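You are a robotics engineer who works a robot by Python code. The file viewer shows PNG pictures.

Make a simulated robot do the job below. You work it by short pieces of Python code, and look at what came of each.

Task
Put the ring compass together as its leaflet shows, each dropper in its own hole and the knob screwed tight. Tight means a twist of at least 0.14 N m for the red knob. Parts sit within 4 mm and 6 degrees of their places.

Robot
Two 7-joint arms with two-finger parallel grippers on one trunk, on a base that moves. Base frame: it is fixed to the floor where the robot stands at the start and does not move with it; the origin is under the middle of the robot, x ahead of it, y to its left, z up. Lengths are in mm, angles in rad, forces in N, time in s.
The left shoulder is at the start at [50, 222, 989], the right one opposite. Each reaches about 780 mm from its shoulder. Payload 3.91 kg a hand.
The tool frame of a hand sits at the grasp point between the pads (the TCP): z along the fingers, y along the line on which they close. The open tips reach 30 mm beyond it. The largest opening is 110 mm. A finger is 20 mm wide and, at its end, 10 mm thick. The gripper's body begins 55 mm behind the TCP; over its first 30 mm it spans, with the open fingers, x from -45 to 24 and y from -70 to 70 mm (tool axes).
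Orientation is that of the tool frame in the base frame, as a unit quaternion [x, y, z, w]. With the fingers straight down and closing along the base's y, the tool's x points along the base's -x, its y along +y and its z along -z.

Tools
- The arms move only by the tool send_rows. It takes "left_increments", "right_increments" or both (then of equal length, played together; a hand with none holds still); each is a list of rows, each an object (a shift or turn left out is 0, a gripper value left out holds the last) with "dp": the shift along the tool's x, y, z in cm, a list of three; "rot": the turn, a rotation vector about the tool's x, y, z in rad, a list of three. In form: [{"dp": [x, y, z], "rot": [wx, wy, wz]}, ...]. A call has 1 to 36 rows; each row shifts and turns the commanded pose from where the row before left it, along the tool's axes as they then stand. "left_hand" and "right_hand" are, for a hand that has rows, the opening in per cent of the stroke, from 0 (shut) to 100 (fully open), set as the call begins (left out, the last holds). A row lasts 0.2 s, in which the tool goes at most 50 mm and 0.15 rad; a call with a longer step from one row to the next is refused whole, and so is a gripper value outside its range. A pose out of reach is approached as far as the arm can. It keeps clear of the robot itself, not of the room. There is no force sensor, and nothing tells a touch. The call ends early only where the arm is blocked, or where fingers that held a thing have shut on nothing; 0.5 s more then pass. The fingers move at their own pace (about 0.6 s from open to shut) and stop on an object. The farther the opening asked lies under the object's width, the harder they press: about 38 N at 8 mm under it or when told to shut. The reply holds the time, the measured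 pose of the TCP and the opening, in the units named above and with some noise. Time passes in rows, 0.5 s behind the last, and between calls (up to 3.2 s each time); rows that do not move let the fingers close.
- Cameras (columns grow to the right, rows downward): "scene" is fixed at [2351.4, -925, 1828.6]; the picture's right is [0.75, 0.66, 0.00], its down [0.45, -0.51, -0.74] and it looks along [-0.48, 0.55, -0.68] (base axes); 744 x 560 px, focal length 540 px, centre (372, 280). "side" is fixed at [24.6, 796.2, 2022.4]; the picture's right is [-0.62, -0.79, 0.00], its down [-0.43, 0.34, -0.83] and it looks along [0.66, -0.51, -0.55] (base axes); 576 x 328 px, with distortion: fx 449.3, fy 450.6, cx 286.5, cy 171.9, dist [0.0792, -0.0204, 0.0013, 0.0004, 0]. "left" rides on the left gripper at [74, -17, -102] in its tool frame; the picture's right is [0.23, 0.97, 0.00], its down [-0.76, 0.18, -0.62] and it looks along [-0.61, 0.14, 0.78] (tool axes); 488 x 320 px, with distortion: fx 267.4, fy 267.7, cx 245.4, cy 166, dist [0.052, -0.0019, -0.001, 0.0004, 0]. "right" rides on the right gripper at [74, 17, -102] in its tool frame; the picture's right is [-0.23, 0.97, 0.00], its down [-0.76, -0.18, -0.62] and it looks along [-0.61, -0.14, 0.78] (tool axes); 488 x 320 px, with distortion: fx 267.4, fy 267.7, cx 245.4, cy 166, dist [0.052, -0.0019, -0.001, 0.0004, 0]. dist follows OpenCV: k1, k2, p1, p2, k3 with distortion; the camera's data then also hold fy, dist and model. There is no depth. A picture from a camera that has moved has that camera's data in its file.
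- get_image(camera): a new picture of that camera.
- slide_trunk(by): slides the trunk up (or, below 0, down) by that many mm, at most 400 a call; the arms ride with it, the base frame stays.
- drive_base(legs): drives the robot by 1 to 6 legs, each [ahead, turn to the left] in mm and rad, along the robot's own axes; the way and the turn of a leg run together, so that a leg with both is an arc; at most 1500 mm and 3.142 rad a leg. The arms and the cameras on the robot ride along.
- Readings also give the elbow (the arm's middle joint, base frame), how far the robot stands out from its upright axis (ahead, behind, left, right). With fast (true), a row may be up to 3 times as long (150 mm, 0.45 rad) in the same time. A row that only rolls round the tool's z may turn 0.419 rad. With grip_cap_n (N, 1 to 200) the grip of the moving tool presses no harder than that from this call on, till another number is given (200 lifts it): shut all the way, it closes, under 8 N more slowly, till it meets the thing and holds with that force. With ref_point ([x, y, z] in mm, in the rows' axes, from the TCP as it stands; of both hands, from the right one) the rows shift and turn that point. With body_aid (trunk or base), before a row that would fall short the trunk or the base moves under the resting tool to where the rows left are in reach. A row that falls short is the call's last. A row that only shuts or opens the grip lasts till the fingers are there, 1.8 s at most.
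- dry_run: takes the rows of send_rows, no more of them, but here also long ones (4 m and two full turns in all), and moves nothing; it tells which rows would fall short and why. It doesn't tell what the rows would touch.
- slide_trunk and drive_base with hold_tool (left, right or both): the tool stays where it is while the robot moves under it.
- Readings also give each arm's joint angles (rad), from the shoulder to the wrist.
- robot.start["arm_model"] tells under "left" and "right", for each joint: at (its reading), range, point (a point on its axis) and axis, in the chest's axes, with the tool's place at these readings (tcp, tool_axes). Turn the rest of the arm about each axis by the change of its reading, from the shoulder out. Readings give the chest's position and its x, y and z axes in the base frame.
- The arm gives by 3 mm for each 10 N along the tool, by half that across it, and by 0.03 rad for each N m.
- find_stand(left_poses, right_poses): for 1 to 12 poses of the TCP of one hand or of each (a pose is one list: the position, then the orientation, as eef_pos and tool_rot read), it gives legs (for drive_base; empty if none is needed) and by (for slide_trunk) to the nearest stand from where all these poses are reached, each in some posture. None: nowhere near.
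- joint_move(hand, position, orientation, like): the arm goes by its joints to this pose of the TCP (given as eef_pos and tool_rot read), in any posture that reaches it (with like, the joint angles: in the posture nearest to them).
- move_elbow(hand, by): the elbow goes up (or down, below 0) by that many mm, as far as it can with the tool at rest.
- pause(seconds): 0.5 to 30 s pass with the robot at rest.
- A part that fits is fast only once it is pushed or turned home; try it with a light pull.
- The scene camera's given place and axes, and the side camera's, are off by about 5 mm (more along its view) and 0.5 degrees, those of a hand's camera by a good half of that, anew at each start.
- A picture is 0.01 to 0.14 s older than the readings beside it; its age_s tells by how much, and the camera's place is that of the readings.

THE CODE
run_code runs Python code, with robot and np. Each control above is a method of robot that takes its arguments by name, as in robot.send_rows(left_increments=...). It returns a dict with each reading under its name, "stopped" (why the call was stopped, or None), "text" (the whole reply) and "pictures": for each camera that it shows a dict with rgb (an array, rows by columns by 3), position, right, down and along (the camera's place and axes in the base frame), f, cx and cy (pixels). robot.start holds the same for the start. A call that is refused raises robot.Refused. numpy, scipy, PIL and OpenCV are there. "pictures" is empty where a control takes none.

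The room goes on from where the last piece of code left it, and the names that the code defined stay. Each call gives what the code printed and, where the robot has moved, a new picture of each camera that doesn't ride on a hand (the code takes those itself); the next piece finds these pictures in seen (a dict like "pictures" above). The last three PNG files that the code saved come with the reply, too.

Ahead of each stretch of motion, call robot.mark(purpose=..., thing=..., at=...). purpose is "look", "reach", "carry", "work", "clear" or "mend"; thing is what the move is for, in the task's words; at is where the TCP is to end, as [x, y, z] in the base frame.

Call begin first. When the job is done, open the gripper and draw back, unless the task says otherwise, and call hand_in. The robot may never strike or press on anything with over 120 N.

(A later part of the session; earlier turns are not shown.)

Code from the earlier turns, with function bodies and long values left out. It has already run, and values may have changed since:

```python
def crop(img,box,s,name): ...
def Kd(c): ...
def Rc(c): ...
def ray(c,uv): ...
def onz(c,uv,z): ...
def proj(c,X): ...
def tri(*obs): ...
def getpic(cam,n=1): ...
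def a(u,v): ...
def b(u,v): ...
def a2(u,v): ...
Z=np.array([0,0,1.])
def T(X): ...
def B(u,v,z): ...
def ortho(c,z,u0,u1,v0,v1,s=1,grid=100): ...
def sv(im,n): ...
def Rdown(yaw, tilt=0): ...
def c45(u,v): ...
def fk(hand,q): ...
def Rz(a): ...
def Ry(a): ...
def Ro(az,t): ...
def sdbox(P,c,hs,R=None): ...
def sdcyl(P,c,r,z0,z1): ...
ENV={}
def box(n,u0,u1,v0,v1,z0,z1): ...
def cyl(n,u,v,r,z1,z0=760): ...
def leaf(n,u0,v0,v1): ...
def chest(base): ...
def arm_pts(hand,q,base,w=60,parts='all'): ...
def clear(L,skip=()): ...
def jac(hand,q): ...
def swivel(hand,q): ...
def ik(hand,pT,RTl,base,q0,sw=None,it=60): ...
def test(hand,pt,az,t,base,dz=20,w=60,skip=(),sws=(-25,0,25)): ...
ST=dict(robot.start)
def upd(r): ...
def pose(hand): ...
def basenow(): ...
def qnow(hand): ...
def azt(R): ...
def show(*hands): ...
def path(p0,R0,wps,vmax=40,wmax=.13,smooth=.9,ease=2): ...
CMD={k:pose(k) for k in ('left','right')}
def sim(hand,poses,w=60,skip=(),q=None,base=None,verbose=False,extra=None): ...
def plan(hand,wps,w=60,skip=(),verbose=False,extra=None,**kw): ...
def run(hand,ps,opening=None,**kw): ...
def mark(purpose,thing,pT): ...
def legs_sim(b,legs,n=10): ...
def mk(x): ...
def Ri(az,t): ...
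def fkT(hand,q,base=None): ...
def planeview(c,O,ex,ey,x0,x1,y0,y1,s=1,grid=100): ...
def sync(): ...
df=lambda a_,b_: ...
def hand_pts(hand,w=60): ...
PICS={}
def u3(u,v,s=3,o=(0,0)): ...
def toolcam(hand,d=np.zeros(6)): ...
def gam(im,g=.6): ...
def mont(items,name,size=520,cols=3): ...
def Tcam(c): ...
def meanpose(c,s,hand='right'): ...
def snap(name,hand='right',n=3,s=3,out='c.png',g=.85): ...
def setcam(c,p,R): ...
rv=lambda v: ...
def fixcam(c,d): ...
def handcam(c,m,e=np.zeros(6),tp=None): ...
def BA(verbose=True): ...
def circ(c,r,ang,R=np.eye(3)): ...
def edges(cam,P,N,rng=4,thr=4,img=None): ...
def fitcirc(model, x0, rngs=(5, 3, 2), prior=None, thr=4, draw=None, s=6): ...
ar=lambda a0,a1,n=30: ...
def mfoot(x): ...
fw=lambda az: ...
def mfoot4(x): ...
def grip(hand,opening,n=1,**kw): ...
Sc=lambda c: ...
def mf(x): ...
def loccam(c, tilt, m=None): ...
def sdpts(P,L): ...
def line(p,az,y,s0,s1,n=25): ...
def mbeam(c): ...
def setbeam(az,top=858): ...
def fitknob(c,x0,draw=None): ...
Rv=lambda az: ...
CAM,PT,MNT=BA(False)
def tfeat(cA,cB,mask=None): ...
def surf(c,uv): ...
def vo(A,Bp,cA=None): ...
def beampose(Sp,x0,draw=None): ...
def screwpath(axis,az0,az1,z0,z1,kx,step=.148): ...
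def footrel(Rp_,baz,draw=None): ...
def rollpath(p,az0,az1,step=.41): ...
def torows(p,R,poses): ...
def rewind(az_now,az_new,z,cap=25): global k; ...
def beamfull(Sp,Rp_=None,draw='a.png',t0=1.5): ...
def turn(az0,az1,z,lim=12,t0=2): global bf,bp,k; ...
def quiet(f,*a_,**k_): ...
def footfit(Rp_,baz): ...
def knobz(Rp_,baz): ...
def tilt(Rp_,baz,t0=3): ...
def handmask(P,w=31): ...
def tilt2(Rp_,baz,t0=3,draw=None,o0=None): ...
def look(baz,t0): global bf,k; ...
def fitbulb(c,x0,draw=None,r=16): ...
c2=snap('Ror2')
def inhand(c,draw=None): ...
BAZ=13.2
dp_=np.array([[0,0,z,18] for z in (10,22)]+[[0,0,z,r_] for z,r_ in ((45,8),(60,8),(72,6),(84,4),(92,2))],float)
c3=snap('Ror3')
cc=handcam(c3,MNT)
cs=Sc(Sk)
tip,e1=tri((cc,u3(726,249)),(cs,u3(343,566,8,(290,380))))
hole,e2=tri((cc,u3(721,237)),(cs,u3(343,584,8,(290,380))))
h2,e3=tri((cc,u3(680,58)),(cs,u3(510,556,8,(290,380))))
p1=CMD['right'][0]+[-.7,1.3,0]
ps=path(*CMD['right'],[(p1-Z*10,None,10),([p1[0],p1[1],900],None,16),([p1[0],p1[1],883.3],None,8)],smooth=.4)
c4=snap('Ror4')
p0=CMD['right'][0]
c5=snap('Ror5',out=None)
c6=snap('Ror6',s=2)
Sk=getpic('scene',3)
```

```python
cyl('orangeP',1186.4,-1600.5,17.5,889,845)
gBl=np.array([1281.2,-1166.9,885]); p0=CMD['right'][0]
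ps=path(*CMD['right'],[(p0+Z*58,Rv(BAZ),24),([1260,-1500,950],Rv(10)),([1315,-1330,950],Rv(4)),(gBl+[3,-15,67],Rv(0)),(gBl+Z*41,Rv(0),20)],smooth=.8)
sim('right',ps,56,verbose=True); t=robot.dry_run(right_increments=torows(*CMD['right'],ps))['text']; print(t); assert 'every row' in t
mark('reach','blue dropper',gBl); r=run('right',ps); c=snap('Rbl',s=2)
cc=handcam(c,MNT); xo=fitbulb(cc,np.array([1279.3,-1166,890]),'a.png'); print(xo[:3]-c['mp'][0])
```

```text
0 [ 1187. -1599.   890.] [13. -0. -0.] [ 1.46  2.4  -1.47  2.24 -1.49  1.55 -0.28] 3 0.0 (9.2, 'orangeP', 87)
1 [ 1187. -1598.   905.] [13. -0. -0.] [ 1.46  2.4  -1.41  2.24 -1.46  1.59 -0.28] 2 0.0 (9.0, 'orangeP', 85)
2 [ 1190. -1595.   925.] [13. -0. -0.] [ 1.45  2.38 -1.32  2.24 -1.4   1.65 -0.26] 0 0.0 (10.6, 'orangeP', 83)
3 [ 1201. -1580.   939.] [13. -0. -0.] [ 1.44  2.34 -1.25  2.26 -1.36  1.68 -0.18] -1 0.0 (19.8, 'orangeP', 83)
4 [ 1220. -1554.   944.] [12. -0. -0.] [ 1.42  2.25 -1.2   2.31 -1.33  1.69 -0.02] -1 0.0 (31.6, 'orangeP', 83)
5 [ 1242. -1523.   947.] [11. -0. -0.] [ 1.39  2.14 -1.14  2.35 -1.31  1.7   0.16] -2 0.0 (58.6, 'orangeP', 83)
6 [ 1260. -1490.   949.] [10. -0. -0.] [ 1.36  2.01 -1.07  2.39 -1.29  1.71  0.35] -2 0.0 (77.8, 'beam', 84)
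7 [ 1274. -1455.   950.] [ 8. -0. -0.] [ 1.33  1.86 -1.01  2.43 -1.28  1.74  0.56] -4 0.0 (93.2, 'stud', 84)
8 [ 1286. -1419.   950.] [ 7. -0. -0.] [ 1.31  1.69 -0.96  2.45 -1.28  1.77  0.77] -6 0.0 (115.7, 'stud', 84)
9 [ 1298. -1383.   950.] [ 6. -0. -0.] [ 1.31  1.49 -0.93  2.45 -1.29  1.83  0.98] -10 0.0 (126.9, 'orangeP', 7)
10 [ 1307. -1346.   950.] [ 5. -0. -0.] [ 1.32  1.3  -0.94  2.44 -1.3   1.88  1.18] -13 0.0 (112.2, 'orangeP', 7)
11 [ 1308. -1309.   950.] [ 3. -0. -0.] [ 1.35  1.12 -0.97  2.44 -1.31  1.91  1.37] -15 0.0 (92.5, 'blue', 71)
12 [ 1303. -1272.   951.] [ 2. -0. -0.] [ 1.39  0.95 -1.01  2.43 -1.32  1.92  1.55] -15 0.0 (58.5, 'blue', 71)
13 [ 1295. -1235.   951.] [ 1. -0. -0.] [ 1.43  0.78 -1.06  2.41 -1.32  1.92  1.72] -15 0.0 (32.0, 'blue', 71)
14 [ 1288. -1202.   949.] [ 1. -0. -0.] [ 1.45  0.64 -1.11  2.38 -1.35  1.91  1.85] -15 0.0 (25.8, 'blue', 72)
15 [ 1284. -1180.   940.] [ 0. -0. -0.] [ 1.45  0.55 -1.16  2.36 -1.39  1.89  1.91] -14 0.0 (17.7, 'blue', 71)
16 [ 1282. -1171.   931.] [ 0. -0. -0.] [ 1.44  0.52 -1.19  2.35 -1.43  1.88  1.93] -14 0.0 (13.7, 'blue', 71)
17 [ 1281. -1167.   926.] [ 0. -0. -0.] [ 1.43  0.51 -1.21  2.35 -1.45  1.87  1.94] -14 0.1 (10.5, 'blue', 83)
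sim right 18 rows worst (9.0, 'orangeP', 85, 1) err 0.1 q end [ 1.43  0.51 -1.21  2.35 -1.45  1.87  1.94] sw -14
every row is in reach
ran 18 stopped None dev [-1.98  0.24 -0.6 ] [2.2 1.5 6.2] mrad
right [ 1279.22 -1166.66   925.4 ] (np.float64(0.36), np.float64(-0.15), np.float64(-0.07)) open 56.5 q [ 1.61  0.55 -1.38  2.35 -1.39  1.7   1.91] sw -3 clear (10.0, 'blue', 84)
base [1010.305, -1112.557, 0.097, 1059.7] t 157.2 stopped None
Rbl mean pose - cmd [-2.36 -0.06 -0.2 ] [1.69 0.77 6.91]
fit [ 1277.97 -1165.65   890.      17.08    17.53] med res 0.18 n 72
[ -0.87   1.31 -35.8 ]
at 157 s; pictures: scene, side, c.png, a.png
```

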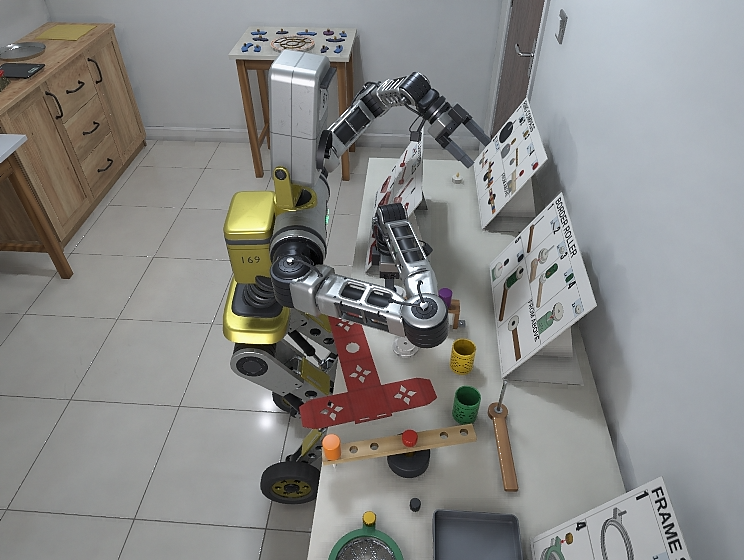

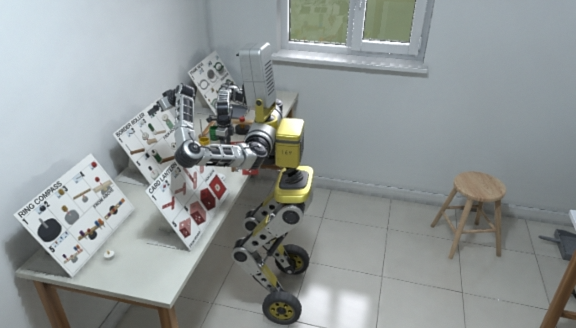

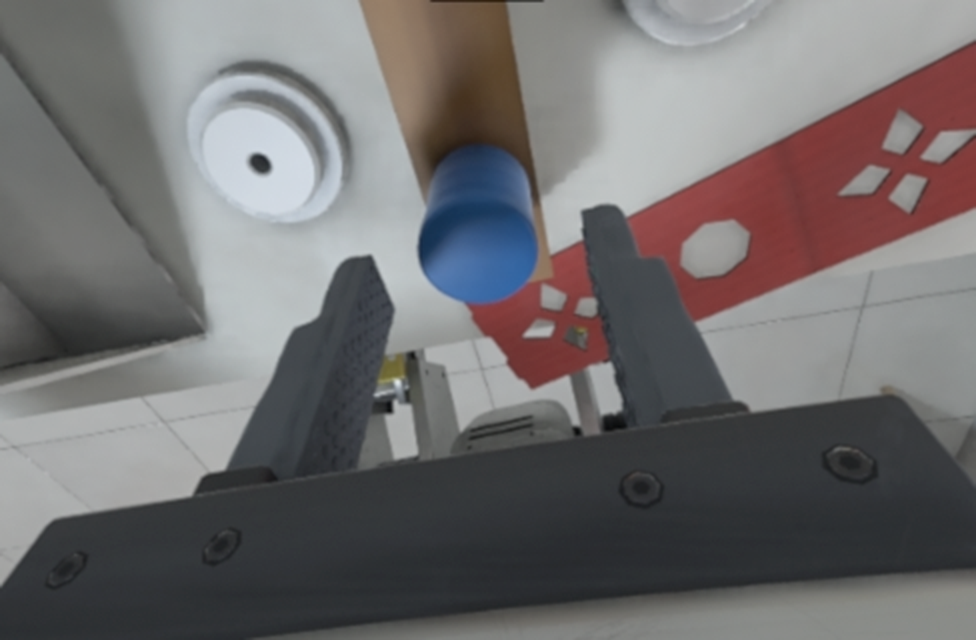

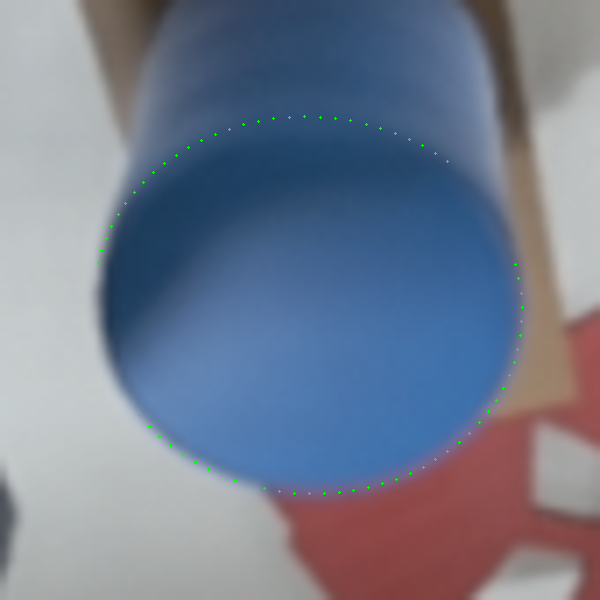

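```python
gBl=gBl+[.5,1.2,0]
r=run('right',path(*CMD['right'],[(gBl,Rv(0),16)])); assert r['stopped'] is None
grip('right',0,grip_cap_n=10); c1=snap('Rbl1',out=None); assert 32<ST['right_opening']<36
ENV.pop('blue'); hov=np.array([1227.4,-1589.7,957.]); dp_[-1,2]=97
ps=path(*CMD['right'],[(gBl+Z*25,Rv(0),14),(gBl+Z*96,Rv(0),26),([1315,-1330,980],Rv(4)),([1270,-1480,978],Rv(10)),(hov+Z*20,Rv(BAZ)),(hov,Rv(BAZ),12)],vmax=36,smooth=.55)
sim('right',ps,35,extra=dp_,skip=('rack',),verbose=True); t=robot.dry_run(right_increments=torows(*CMD['right'],ps))['text']; print(t); assert 'every row' in t
assert all(np.linalg.norm(p[:2]-gBl[:2])<1.5 for p,R in ps[:10] if p[2]<955)
mark('carry','blue dropper',np.r_[hov[:2],884]); r=run('right',ps); c3=snap('Rbl3'); Sk=getpic('scene',3)
mont([(gam(Sk['rgb'],.8),300,380,100)],'a.png',800,1)
```

```text
ran 5 stopped None dev [-1.88 -1.16 -0.9 ] [2.2 1.5 8.7] mrad
right [ 1279.82 -1166.86   884.1 ] (np.float64(0.5), np.float64(-0.15), np.float64(-0.07)) open 56.5 q [ 1.53  0.55 -1.47  2.37 -1.54  1.66  1.91] sw -4 clear (7.6, 'blue', 88)
base [1010.305, -1112.557, 0.097, 1059.7] t 158.7 stopped None
right [ 1279.82 -1166.86   884.1 ] (np.float64(0.5), np.float64(-0.15), np.float64(-0.07)) open 34.2 q [ 1.53  0.55 -1.47  2.37 -1.54  1.65  1.91] sw -4 clear (-3.8, 'blue', 88)
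base [1010.305, -1112.557, 0.097, 1059.7] t 160.4 stopped None
Rbl1 mean pose - cmd [-2.24 -1.23 -0.67] [1.76 1.63 7.66]
0 [ 1282. -1166.   890.] [ 0. -0. -0.] [ 1.54  0.55 -1.46  2.36 -1.52  1.66  1.91] -4 0.0 (12.5, 'table', 101)
1 [ 1282. -1166.   899.] [ 0. -0. -0.] [ 1.56  0.55 -1.44  2.36 -1.49  1.67  1.91] -4 0.0 (21.8, 'table', 101)
2 [ 1282. -1166.   916.] [ 0. -0. -0.] [ 1.59  0.55 -1.4   2.35 -1.42  1.69  1.91] -3 0.0 (38.9, 'table', 101)
3 [ 1282. -1166.   939.] [ 0. -0. -0.] [ 1.64  0.54 -1.34  2.33 -1.34  1.72  1.91] -3 0.0 (62.4, 'table', 101)
4 [ 1282. -1167.   964.] [ 0. -0. -0.] [ 1.69  0.54 -1.29  2.3  -1.26  1.75  1.9 ] -3 0.0 (81.3, 'cap2', 101)
5 [ 1285. -1181.   979.] [ 0. -0. -0.] [ 1.71  0.59 -1.25  2.31 -1.21  1.78  1.86] -4 0.0 (94.6, 'cap', 101)
6 [ 1291. -1212.   981.] [ 1. -0. -0.] [ 1.7   0.72 -1.22  2.34 -1.19  1.81  1.76] -6 0.0 (83.4, 'cap', 101)
7 [ 1298. -1246.   981.] [ 2. -0. -0.] [ 1.67  0.86 -1.19  2.37 -1.18  1.84  1.64] -8 0.0 (79.5, 'cap', 101)
8 [ 1305. -1281.   980.] [ 3. -0. -0.] [ 1.64  1.01 -1.16  2.38 -1.19  1.87  1.49] -10 0.0 (79.3, 'cap', 101)
9 [ 1311. -1315.   980.] [ 4. -0. -0.] [ 1.62  1.15 -1.13  2.38 -1.19  1.89  1.33] -11 0.0 (81.7, 'cap', 101)
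10 [ 1309. -1349.   980.] [ 5. -0. -0.] [ 1.59  1.29 -1.1   2.39 -1.2   1.9   1.17] -12 0.0 (95.2, 'cap', 101)
11 [ 1299. -1382.   979.] [ 6. -0. -0.] [ 1.58  1.45 -1.08  2.4  -1.19  1.9   1.01] -12 0.0 (102.3, 'table', 101)
12 [ 1289. -1416.   979.] [ 7. -0. -0.] [ 1.57  1.6  -1.07  2.4  -1.19  1.9   0.82] -12 0.0 (101.9, 'table', 101)
13 [ 1279. -1449.   978.] [ 9. -0. -0.] [ 1.56  1.75 -1.08  2.38 -1.21  1.9   0.63] -12 0.0 (101.4, 'table', 101)
14 [ 1268. -1482.   978.] [10. -0. -0.] [ 1.57  1.87 -1.1   2.34 -1.23  1.9   0.45] -12 0.0 (82.1, 'beam', 101)
15 [ 1256. -1515.   978.] [11. -0. -0.] [ 1.58  1.98 -1.13  2.3  -1.27  1.91  0.27] -12 0.0 (55.5, 'beam', 101)
16 [ 1244. -1548.   977.] [12. -0. -0.] [ 1.59  2.07 -1.15  2.24 -1.3   1.92  0.1 ] -13 0.0 (33.2, 'beam', 101)
17 [ 1232. -1577.   976.] [13. -0. -0.] [ 1.6   2.13 -1.18  2.17 -1.34  1.92 -0.05] -13 0.0 (24.8, 'beam', 101)
18 [ 1228. -1589.   968.] [13. -0. -0.] [ 1.6   2.16 -1.22  2.15 -1.37  1.9  -0.12] -12 0.0 (17.3, 'beam', 101)
19 [ 1227. -1590.   961.] [13. -0. -0.] [ 1.6   2.17 -1.24  2.16 -1.39  1.88 -0.13] -11 0.0 (9.9, 'beam', 101)
20 [ 1227. -1590.   957.] [13. -0. -0.] [ 1.6   2.18 -1.26  2.16 -1.4   1.86 -0.13] -11 0.0 (6.0, 'beam', 101)
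sim right 21 rows worst (6.0, 'beam', 101, 20) err 0.0 q end [ 1.6   2.18 -1.26  2.16 -1.4   1.86 -0.13] sw -11
every row is in reach
ran 21 stopped None dev [ 0.82 -0.39 -3.2 ] [-0.4 -0.2  4.7] mrad
right [ 1228.22 -1590.09   953.8 ] (np.float64(13.47), np.float64(-0.1), np.float64(-0.21)) open 34.2 q [ 1.29  2.26 -1.13  2.16 -1.31  1.66 -0.18] sw 3 clear (42.9, 'orangeP', 71)
base [1010.305, -1112.557, 0.097, 1059.2] t 165.1 stopped None
Rbl3 mean pose - cmd [-0.   -1.38 -2.17] [-1.66  0.96  4.17]
at 165 s; pictures: scene, side, c.png, a.png
```

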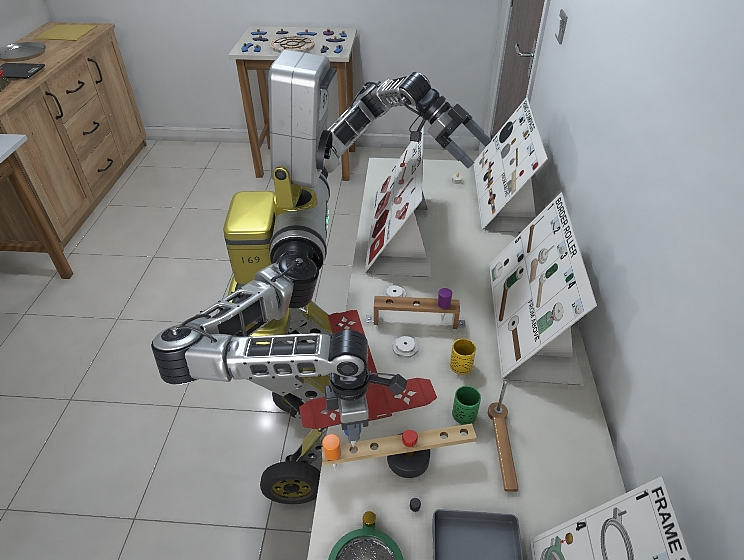

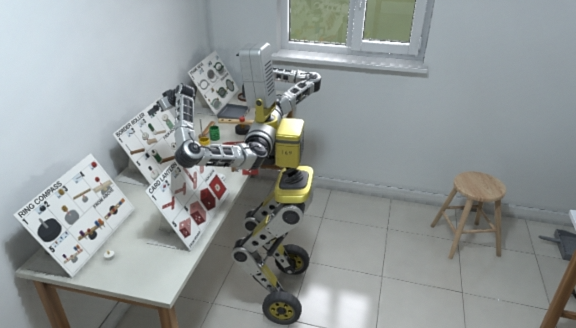

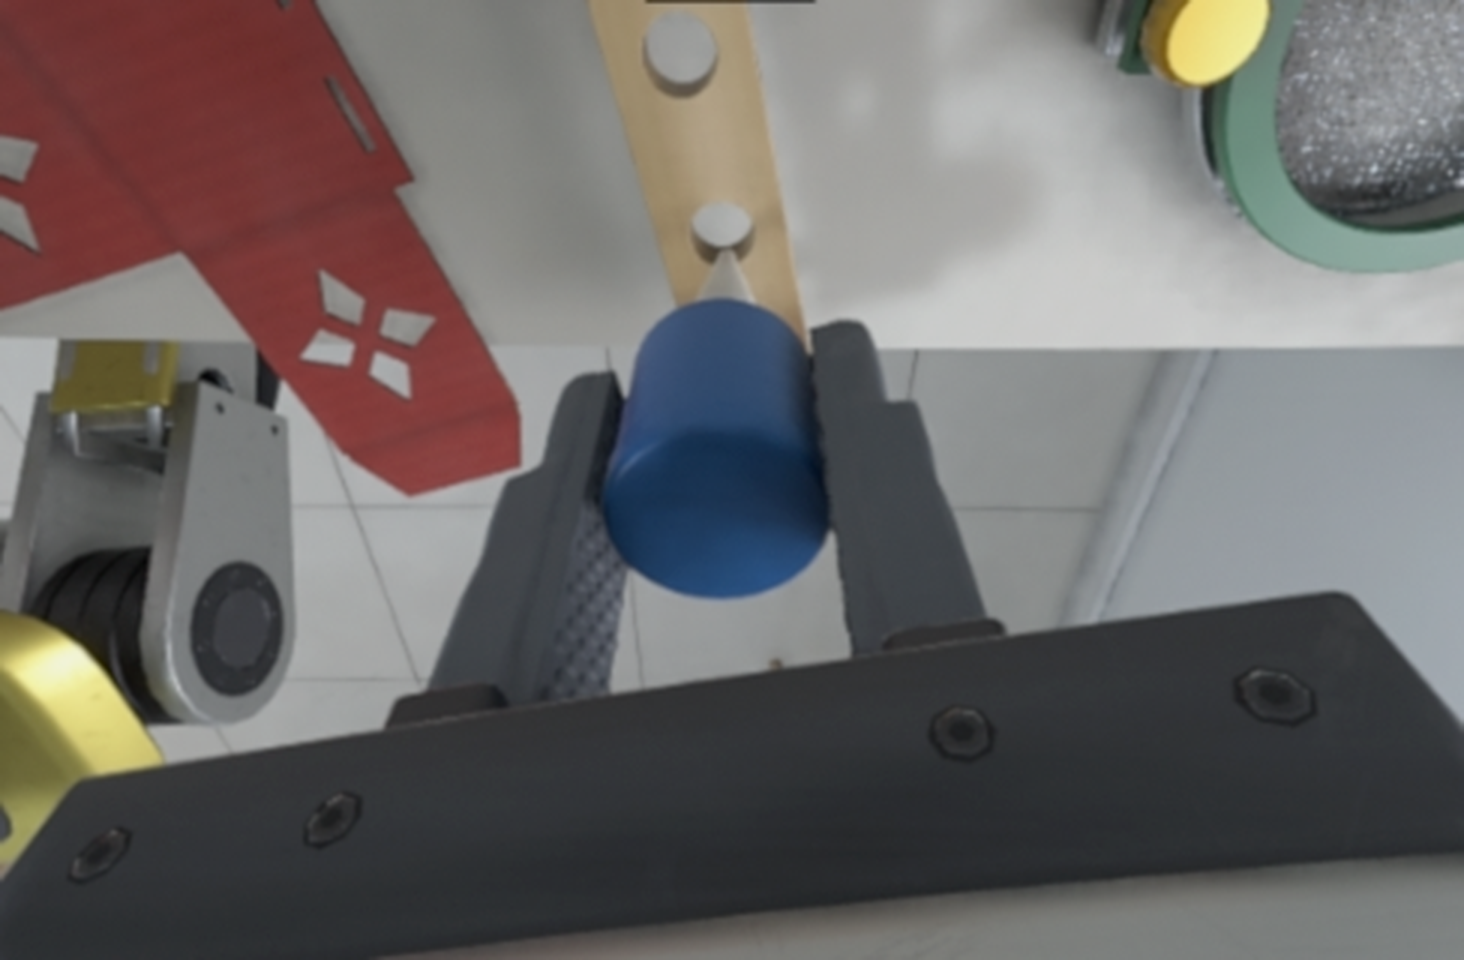

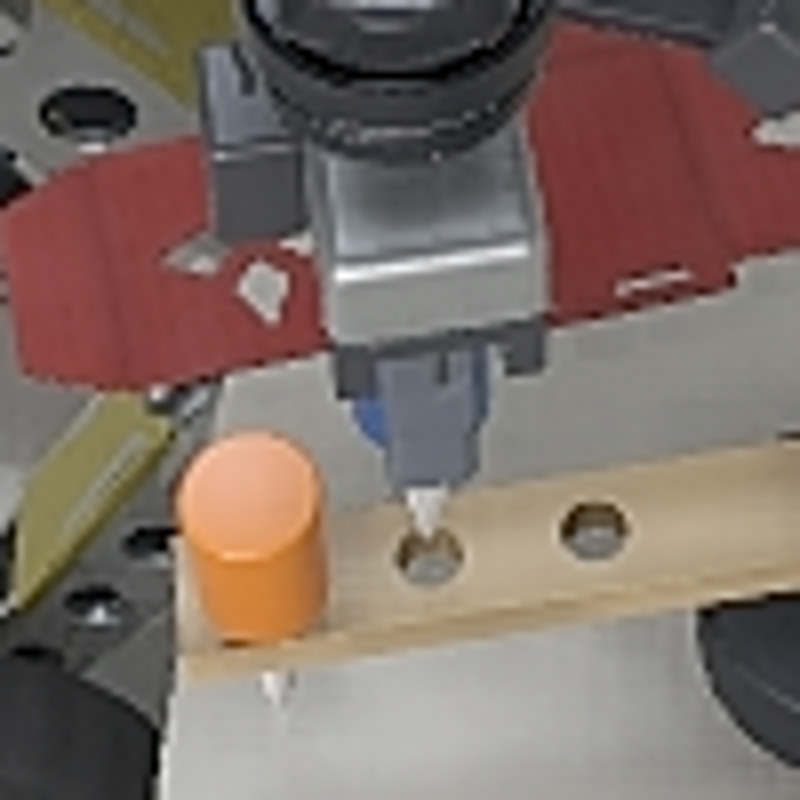

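```python
cc=handcam(c3,MNT); cs=Sc(Sk)
tip,e1=tri((cc,u3(728,251)),(cs,u3(428,538,8,(300,380)))); hole,e2=tri((cc,u3(722,233)),(cs,u3(430,556,8,(300,380)))); print(tip,hole,hole-tip)
d=hole-tip; assert np.abs(d[:2]).max()<3
p1=CMD['right'][0]+[d[0],d[1]*.8,0]
ps=path(*CMD['right'],[(p1-Z*10,None,10),([p1[0],p1[1],900],None,16),([p1[0],p1[1],883.7],None,8)],smooth=.4)
r=run('right',ps); c4=snap('Rbl4',out=None); assert r['stopped'] is None
inhand(c3); inhand(c4); cl=loccam(c4,0); x=fitcirc(lambda x:[(cl,circ(x[:3],8.3,ar(0,350,36))),(cl,line(x[:3],x[3],17,-25,20)),(cl,line(x[:3],x[3],-17,-25,20))],[42,0,-37,0])
p0=CMD['right'][0]; mark('clear','blue dropper',p0+Z*55); grip('right',56); c6=snap('Rbl6',s=2); inhand(c6)
mont([(gam(c4['rgb']),160,20,190),(df(c6['rgb'],c4['rgb']),160,20,190)],'a.png',520,2)
```

```text
[ 1227.5  -1591.96   856.81] [ 1227.58 -1590.25   845.29] [  0.08   1.71 -11.52]
ran 8 stopped None dev [ 0.01 -0.07 -1.7 ] [-1.9  2.2  4.7] mrad
right [ 1227.49 -1588.4    882.  ] (np.float64(13.47), np.float64(-0.25), np.float64(-0.26)) open 34.2 q [ 1.29  2.25 -1.4   2.22 -1.46  1.43 -0.17] sw 10 clear (0.7, 'beam', 84)
base [1010.226, -1112.497, 0.097, 1059.5] t 166.9 stopped None
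Rbl4 mean pose - cmd [-0.11 -1.29 -1.32] [-1.77  1.07  4.02]
fit [ -5.12   1.23   0.4  -44.32] med res 0.18 n 81
fit [ -3.56   0.73   2.36 -40.03] med res 0.19 n 81
fit [ 39.57  -0.27 -37.58  -0.06] med res 0.25 n 86
right [ 1227.55 -1588.33   882.  ] (np.float64(13.47), np.float64(-0.25), np.float64(-0.26)) open 56.3 q [ 1.29  2.25 -1.4   2.22 -1.46  1.43 -0.17] sw 10 clear (9.8, 'beam', 84)
base [1010.305, -1112.557, 0.097, 1059.5] t 167.5 stopped None
Rbl6 mean pose - cmd [-0.06 -1.22 -1.32] [-1.79  1.12  4.2 ]
fit [ -3.53  -0.05   3.65 -38.39] med res 0.24 n 81
at 168 s; pictures: scene, side, c.png, a.png
```

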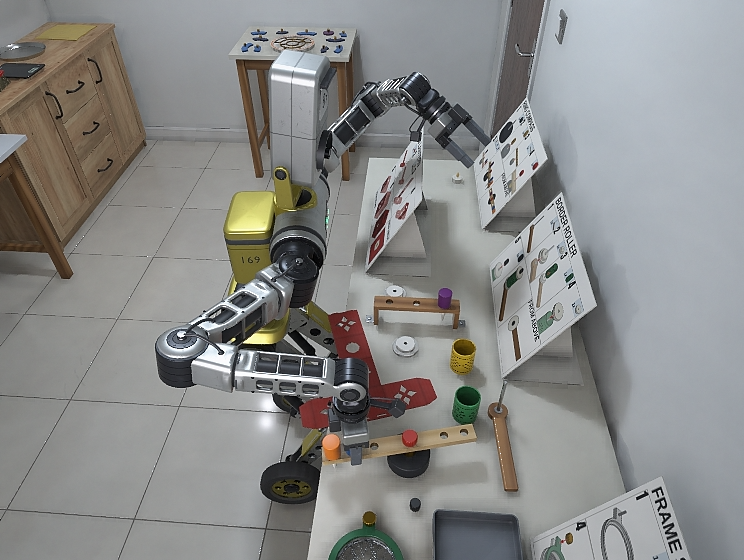

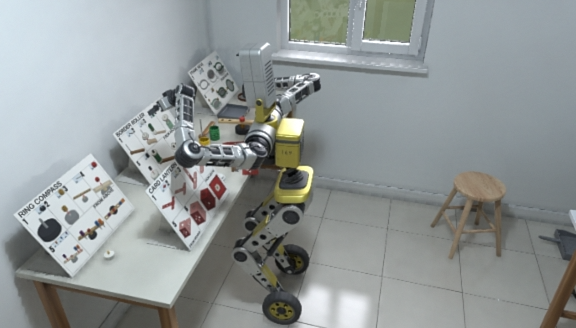

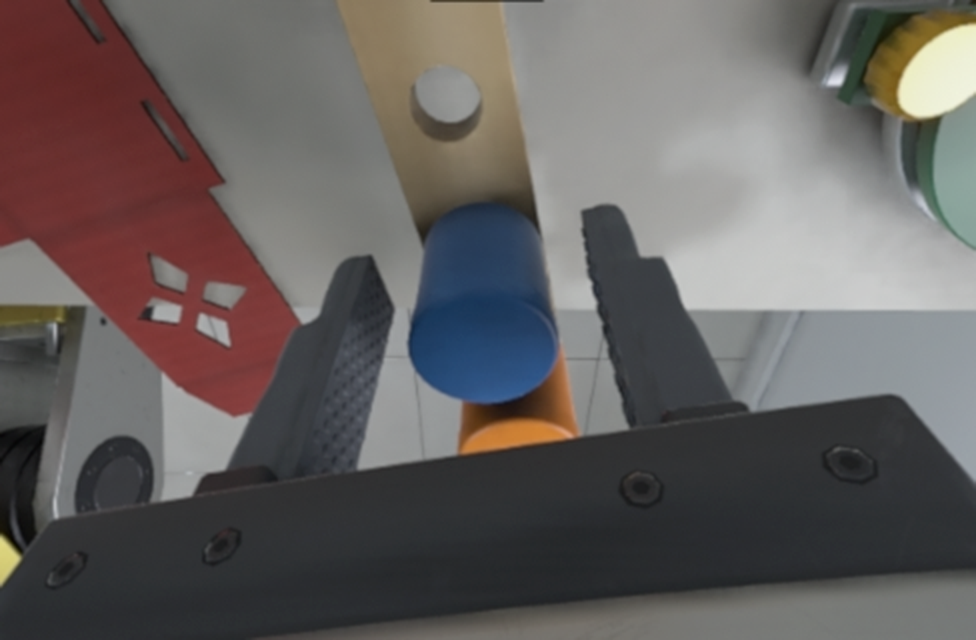

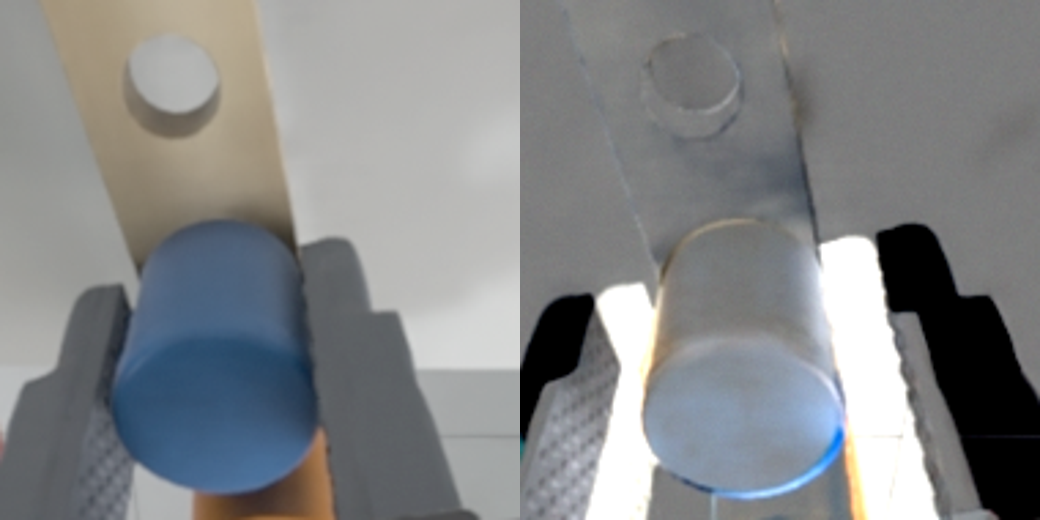

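```python
cyl('blueP',1227.4,-1591,17.5,890,845)
gP=np.array([1422.3,-1166.2,885]); p0=CMD['right'][0]
ps=path(*CMD['right'],[(p0+Z*58,Rv(BAZ),24),(gP+[-8,-17,67],Rv(0)),(gP+Z*41,Rv(0),20)],smooth=.8)
sim('right',ps,56); t=robot.dry_run(right_increments=torows(*CMD['right'],ps))['text']; print(t); assert 'every row' in t
mark('reach','purple dropper',gP); r=run('right',ps); c=snap('Rpu',s=2)
cc=handcam(c,MNT); xo=fitbulb(cc,np.array([1419,-1166,890]),'a.png'); print(xo[:3]-c['mp'][0])
```

```text
sim right 18 rows worst (7.9, 'blueP', 83, 1) err 0.1 q end [ 1.36  0.49 -1.13  1.86 -1.66  1.95  1.41] sw -20
every row is in reach
ran 18 stopped None dev [-0.33  1.53 -0.8 ] [ 1.6 -0.4  6.2] mrad
right [ 1421.97 -1164.67   925.2 ] (np.float64(0.36), np.float64(-0.04), np.float64(-0.11)) open 56.3 q [ 1.59  0.55 -1.41  1.87 -1.5   1.73  1.42] sw -5 clear (8.1, 'purple', 83)
base [1010.366, -1112.478, 0.097, 1059.6] t 171.5 stopped None
Rpu mean pose - cmd [-0.92  1.4  -0.3 ] [ 2.16 -0.69  5.71]
fit [ 1419.08 -1166.6    890.      16.98    16.16] med res 0.14 n 72
[ -2.29  -1.8  -35.7 ]
at 172 s; pictures: scene, side, c.png, a.png
```

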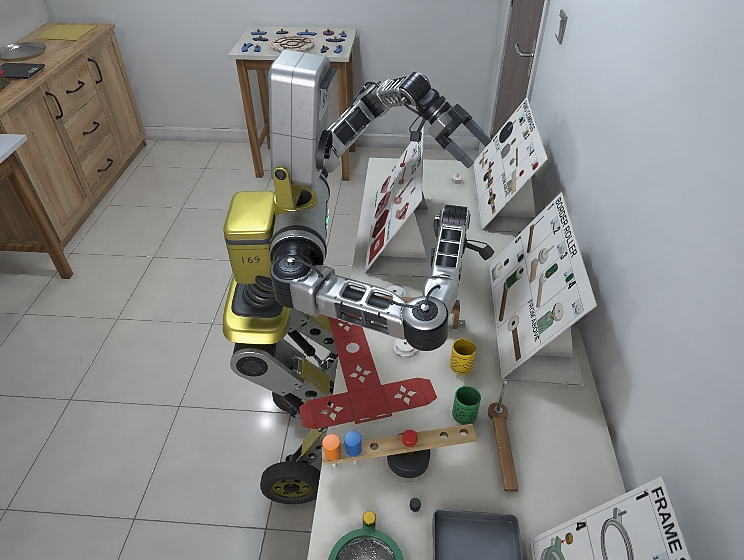

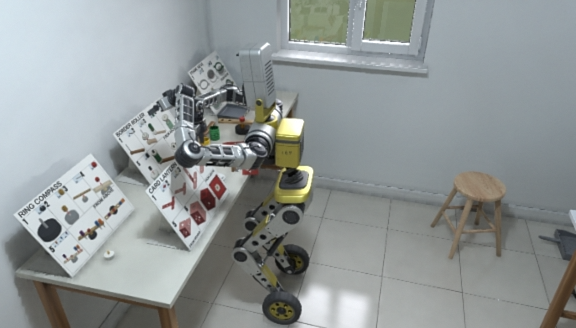

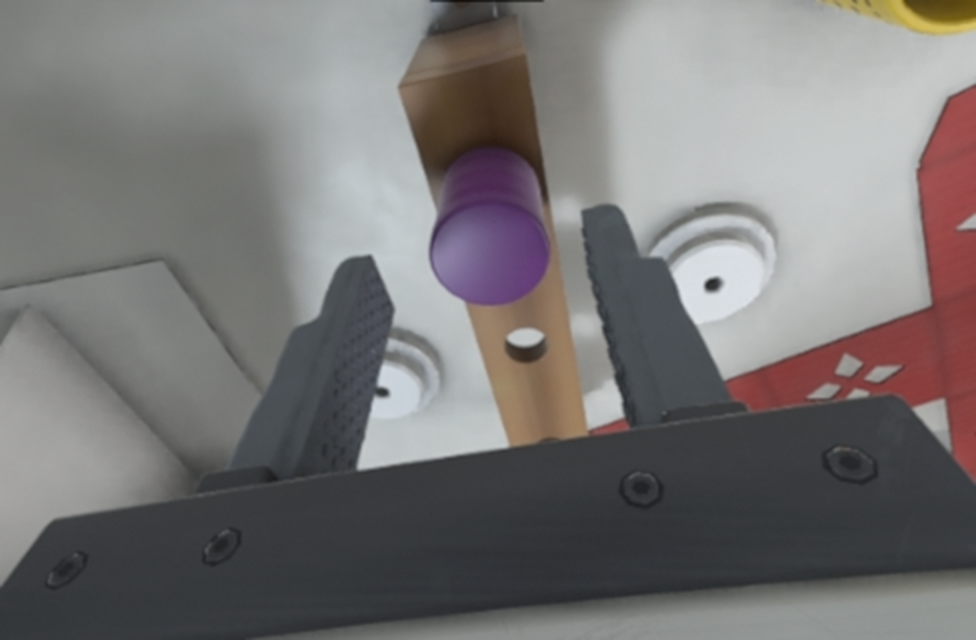

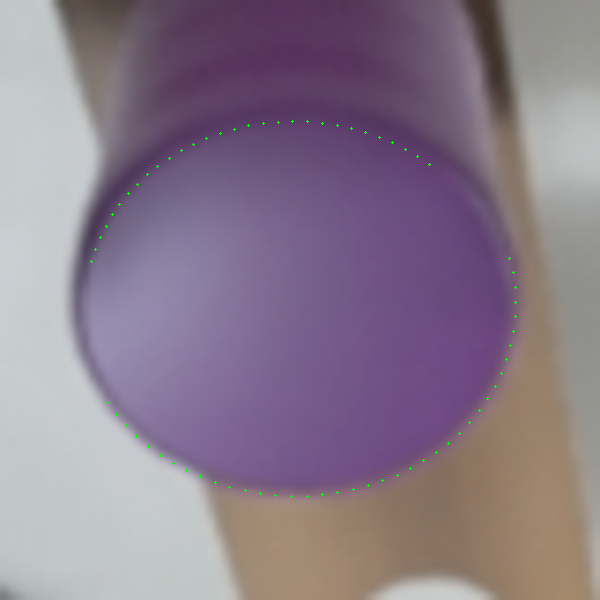

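```python
gP=gP+[-1.0,-1.8,0]
r=run('right',path(*CMD['right'],[(gP,Rv(0),16)])); assert r['stopped'] is None
grip('right',0,grip_cap_n=10); c1=snap('Rpu1',out=None); assert 32<ST['right_opening']<36
ENV.pop('purple'); hov=np.array([1408.9,-1547.4,962.5])
ps=path(*CMD['right'],[(gP+Z*25,Rv(0),14),(gP+Z*98,Rv(0),26),(hov+Z*20,Rv(BAZ)),(hov,Rv(BAZ),12)],vmax=36,smooth=.55)
sim('right',ps,35,extra=dp_,skip=('rack','table','beam')); t=robot.dry_run(right_increments=torows(*CMD['right'],ps))['text']; print(t); assert 'every row' in t
assert all(np.linalg.norm(p[:2]-gP[:2])<1.5 for p,R in ps[:10] if p[2]<955)
mark('carry','purple dropper',np.r_[hov[:2],888]); r=run('right',ps); c3=snap('Rpu3'); Sk=getpic('scene',3)
mont([(gam(Sk['rgb'],.8),390,370,100)],'a.png',800,1)
```

```text
ran 5 stopped None dev [-3.71  0.38 -0.6 ] [ 3.5 -1.   6.2] mrad
right [ 1417.59 -1167.62   884.4 ] (np.float64(0.36), np.float64(0.0), np.float64(-0.0)) open 56.3 q [ 1.52  0.57 -1.46  1.9  -1.59  1.67  1.42] sw -5 clear (9.1, 'purple', 88)
base [1010.305, -1112.557, 0.097, 1059.6] t 173.0 stopped None
right [ 1417.65 -1167.54   884.3 ] (np.float64(0.36), np.float64(0.0), np.float64(-0.0)) open 33.8 q [ 1.52  0.57 -1.46  1.9  -1.59  1.67  1.42] sw -5 clear (-1.8, 'purple', 88)
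base [1010.305, -1112.557, 0.097, 1059.6] t 174.7 stopped None
Rpu1 mean pose - cmd [-3.42  0.35 -0.44] [ 2.86 -2.05  5.9 ]
sim right 19 rows worst (37.3, 'yellow', 101, 8) err 0.0 q end [ 1.59  1.52 -1.28  1.76 -1.51  1.87  0.11] sw -12
every row is in reach
ran 19 stopped None dev [-0.65 -0.19 -2.3 ] [-0.8 -2.1  2.9] mrad
right [ 1408.25 -1547.59   960.2 ] (np.float64(13.36), np.float64(0.01), np.float64(-0.26)) open 33.8 q [ 1.67  1.53 -1.38  1.77 -1.51  1.86  0.11] sw -11 clear (78.1, 'beam', 72)
base [1010.305, -1112.557, 0.097, 1059.9] t 178.8 stopped None
Rpu3 mean pose - cmd [-0.78 -0.97 -2.25] [-0.62 -2.37  2.91]
at 179 s; pictures: scene, side, c.png, a.png
```

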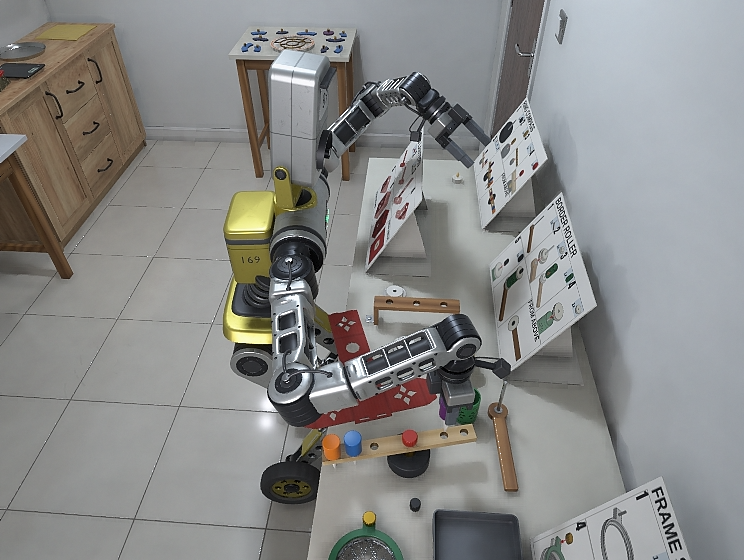

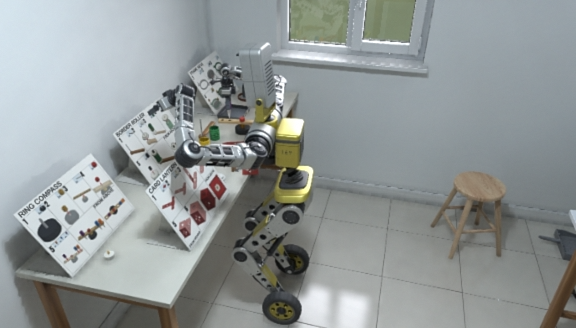

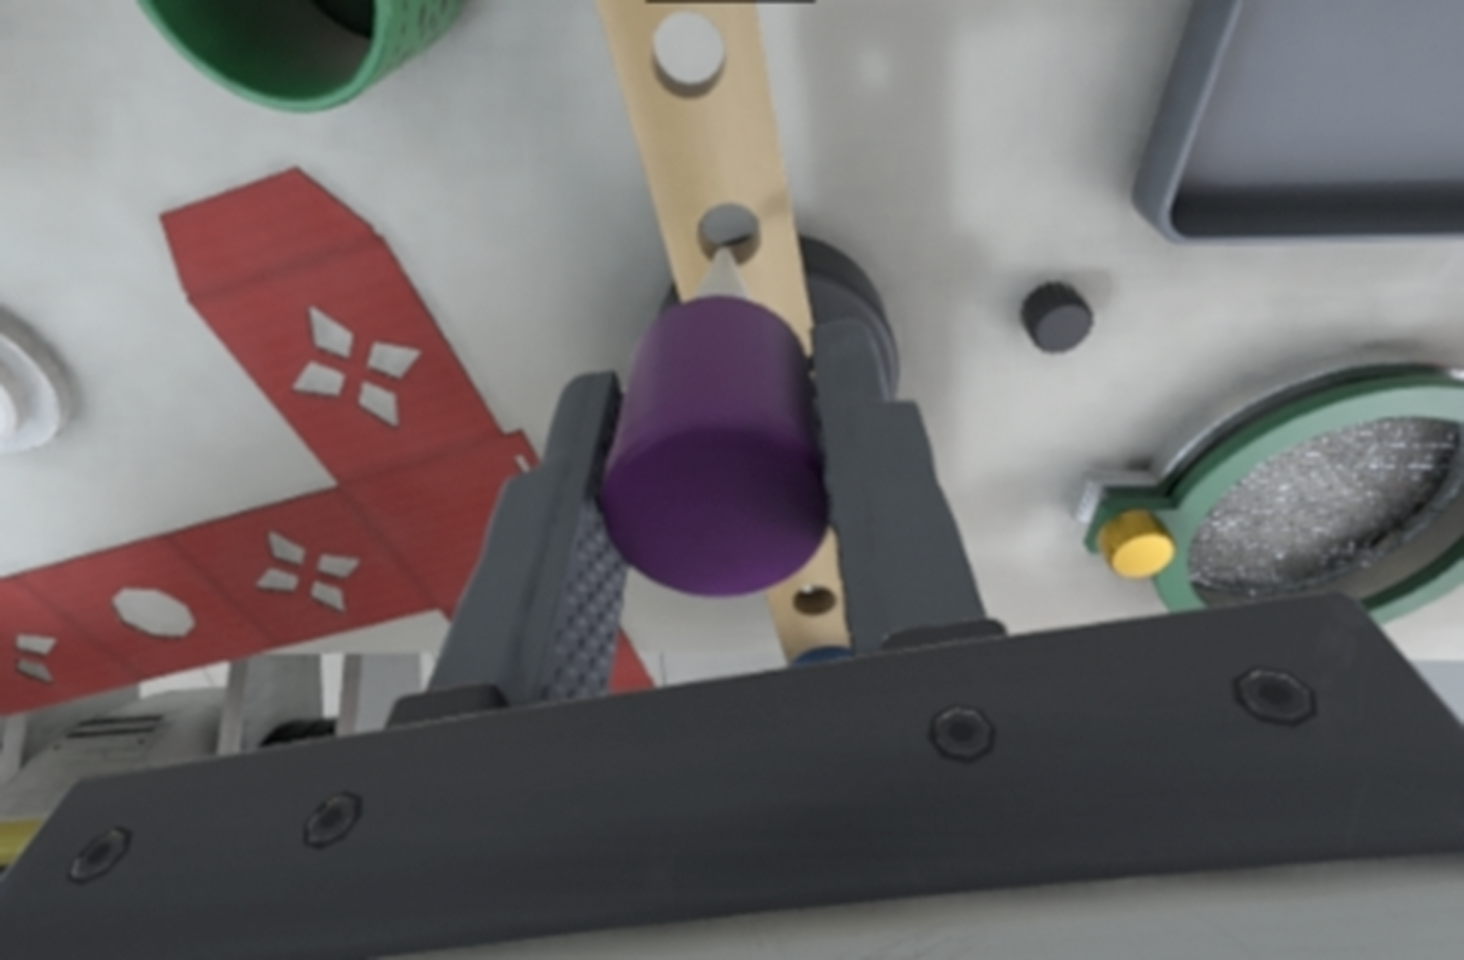

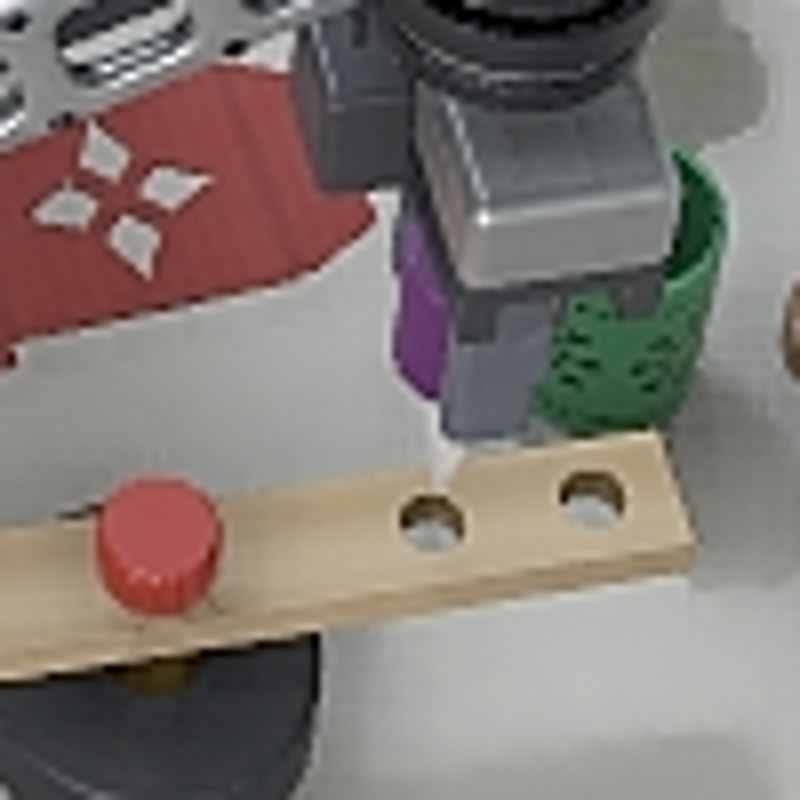

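```python
print(CMD['right'][0])
try:
    tip=tri((handcam(c3,MNT),u3(723,249)),(Sc(Sk),u3(438,500,8,(390,370))))
    hole=tri((handcam(c3,MNT),u3(729,235)),(Sc(Sk),u3(432,522,8,(390,370))))
    print(tip,hole)
except Exception as e: print('err',e)
```

```text
[ 1408.9 -1547.4   962.5]
(array([ 1408.66, -1548.18,   860.52]), [0.9, 0.9]) (array([ 1408.29, -1549.28,   851.3 ]), [0.3, 0.3])
at 179 s; pictures: none, as the robot has not moved
```

```python
p1=CMD['right'][0]+np.array([-.3,-1.1,0])
mark('carry','purple dropper',[p1[0],p1[1],888.5])
r=run('right',path(*CMD['right'],[(p1-Z*8,None,10),([p1[0],p1[1],905],None,16),([p1[0],p1[1],888.5],None,8)],smooth=.4))
c4=snap('pp4'); Sk2=getpic('scene',4)
mont([(gam(Sk2['rgb'],.85),370,360,160),(gam(Sk['rgb'],.85),370,360,160)],'m.png',size=800,cols=2)
```

```text
ran 8 stopped None dev [ 0.07  0.47 -1.7 ] [ 0.7 -4.5  2.9] mrad
right [ 1408.67 -1548.03   886.8 ] (np.float64(13.36), np.float64(0.16), np.float64(-0.2)) open 33.8 q [ 1.52  1.57 -1.47  1.81 -1.56  1.62  0.1 ] sw -2 clear (5.4, 'beam', 84)
base [1010.305, -1112.557, 0.097, 1059.9] t 180.7 stopped None
pp4 mean pose - cmd [ 0.02 -0.77 -1.42] [-0.09 -4.12  2.49]
at 181 s; pictures: scene, side, c.png, m.png
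```

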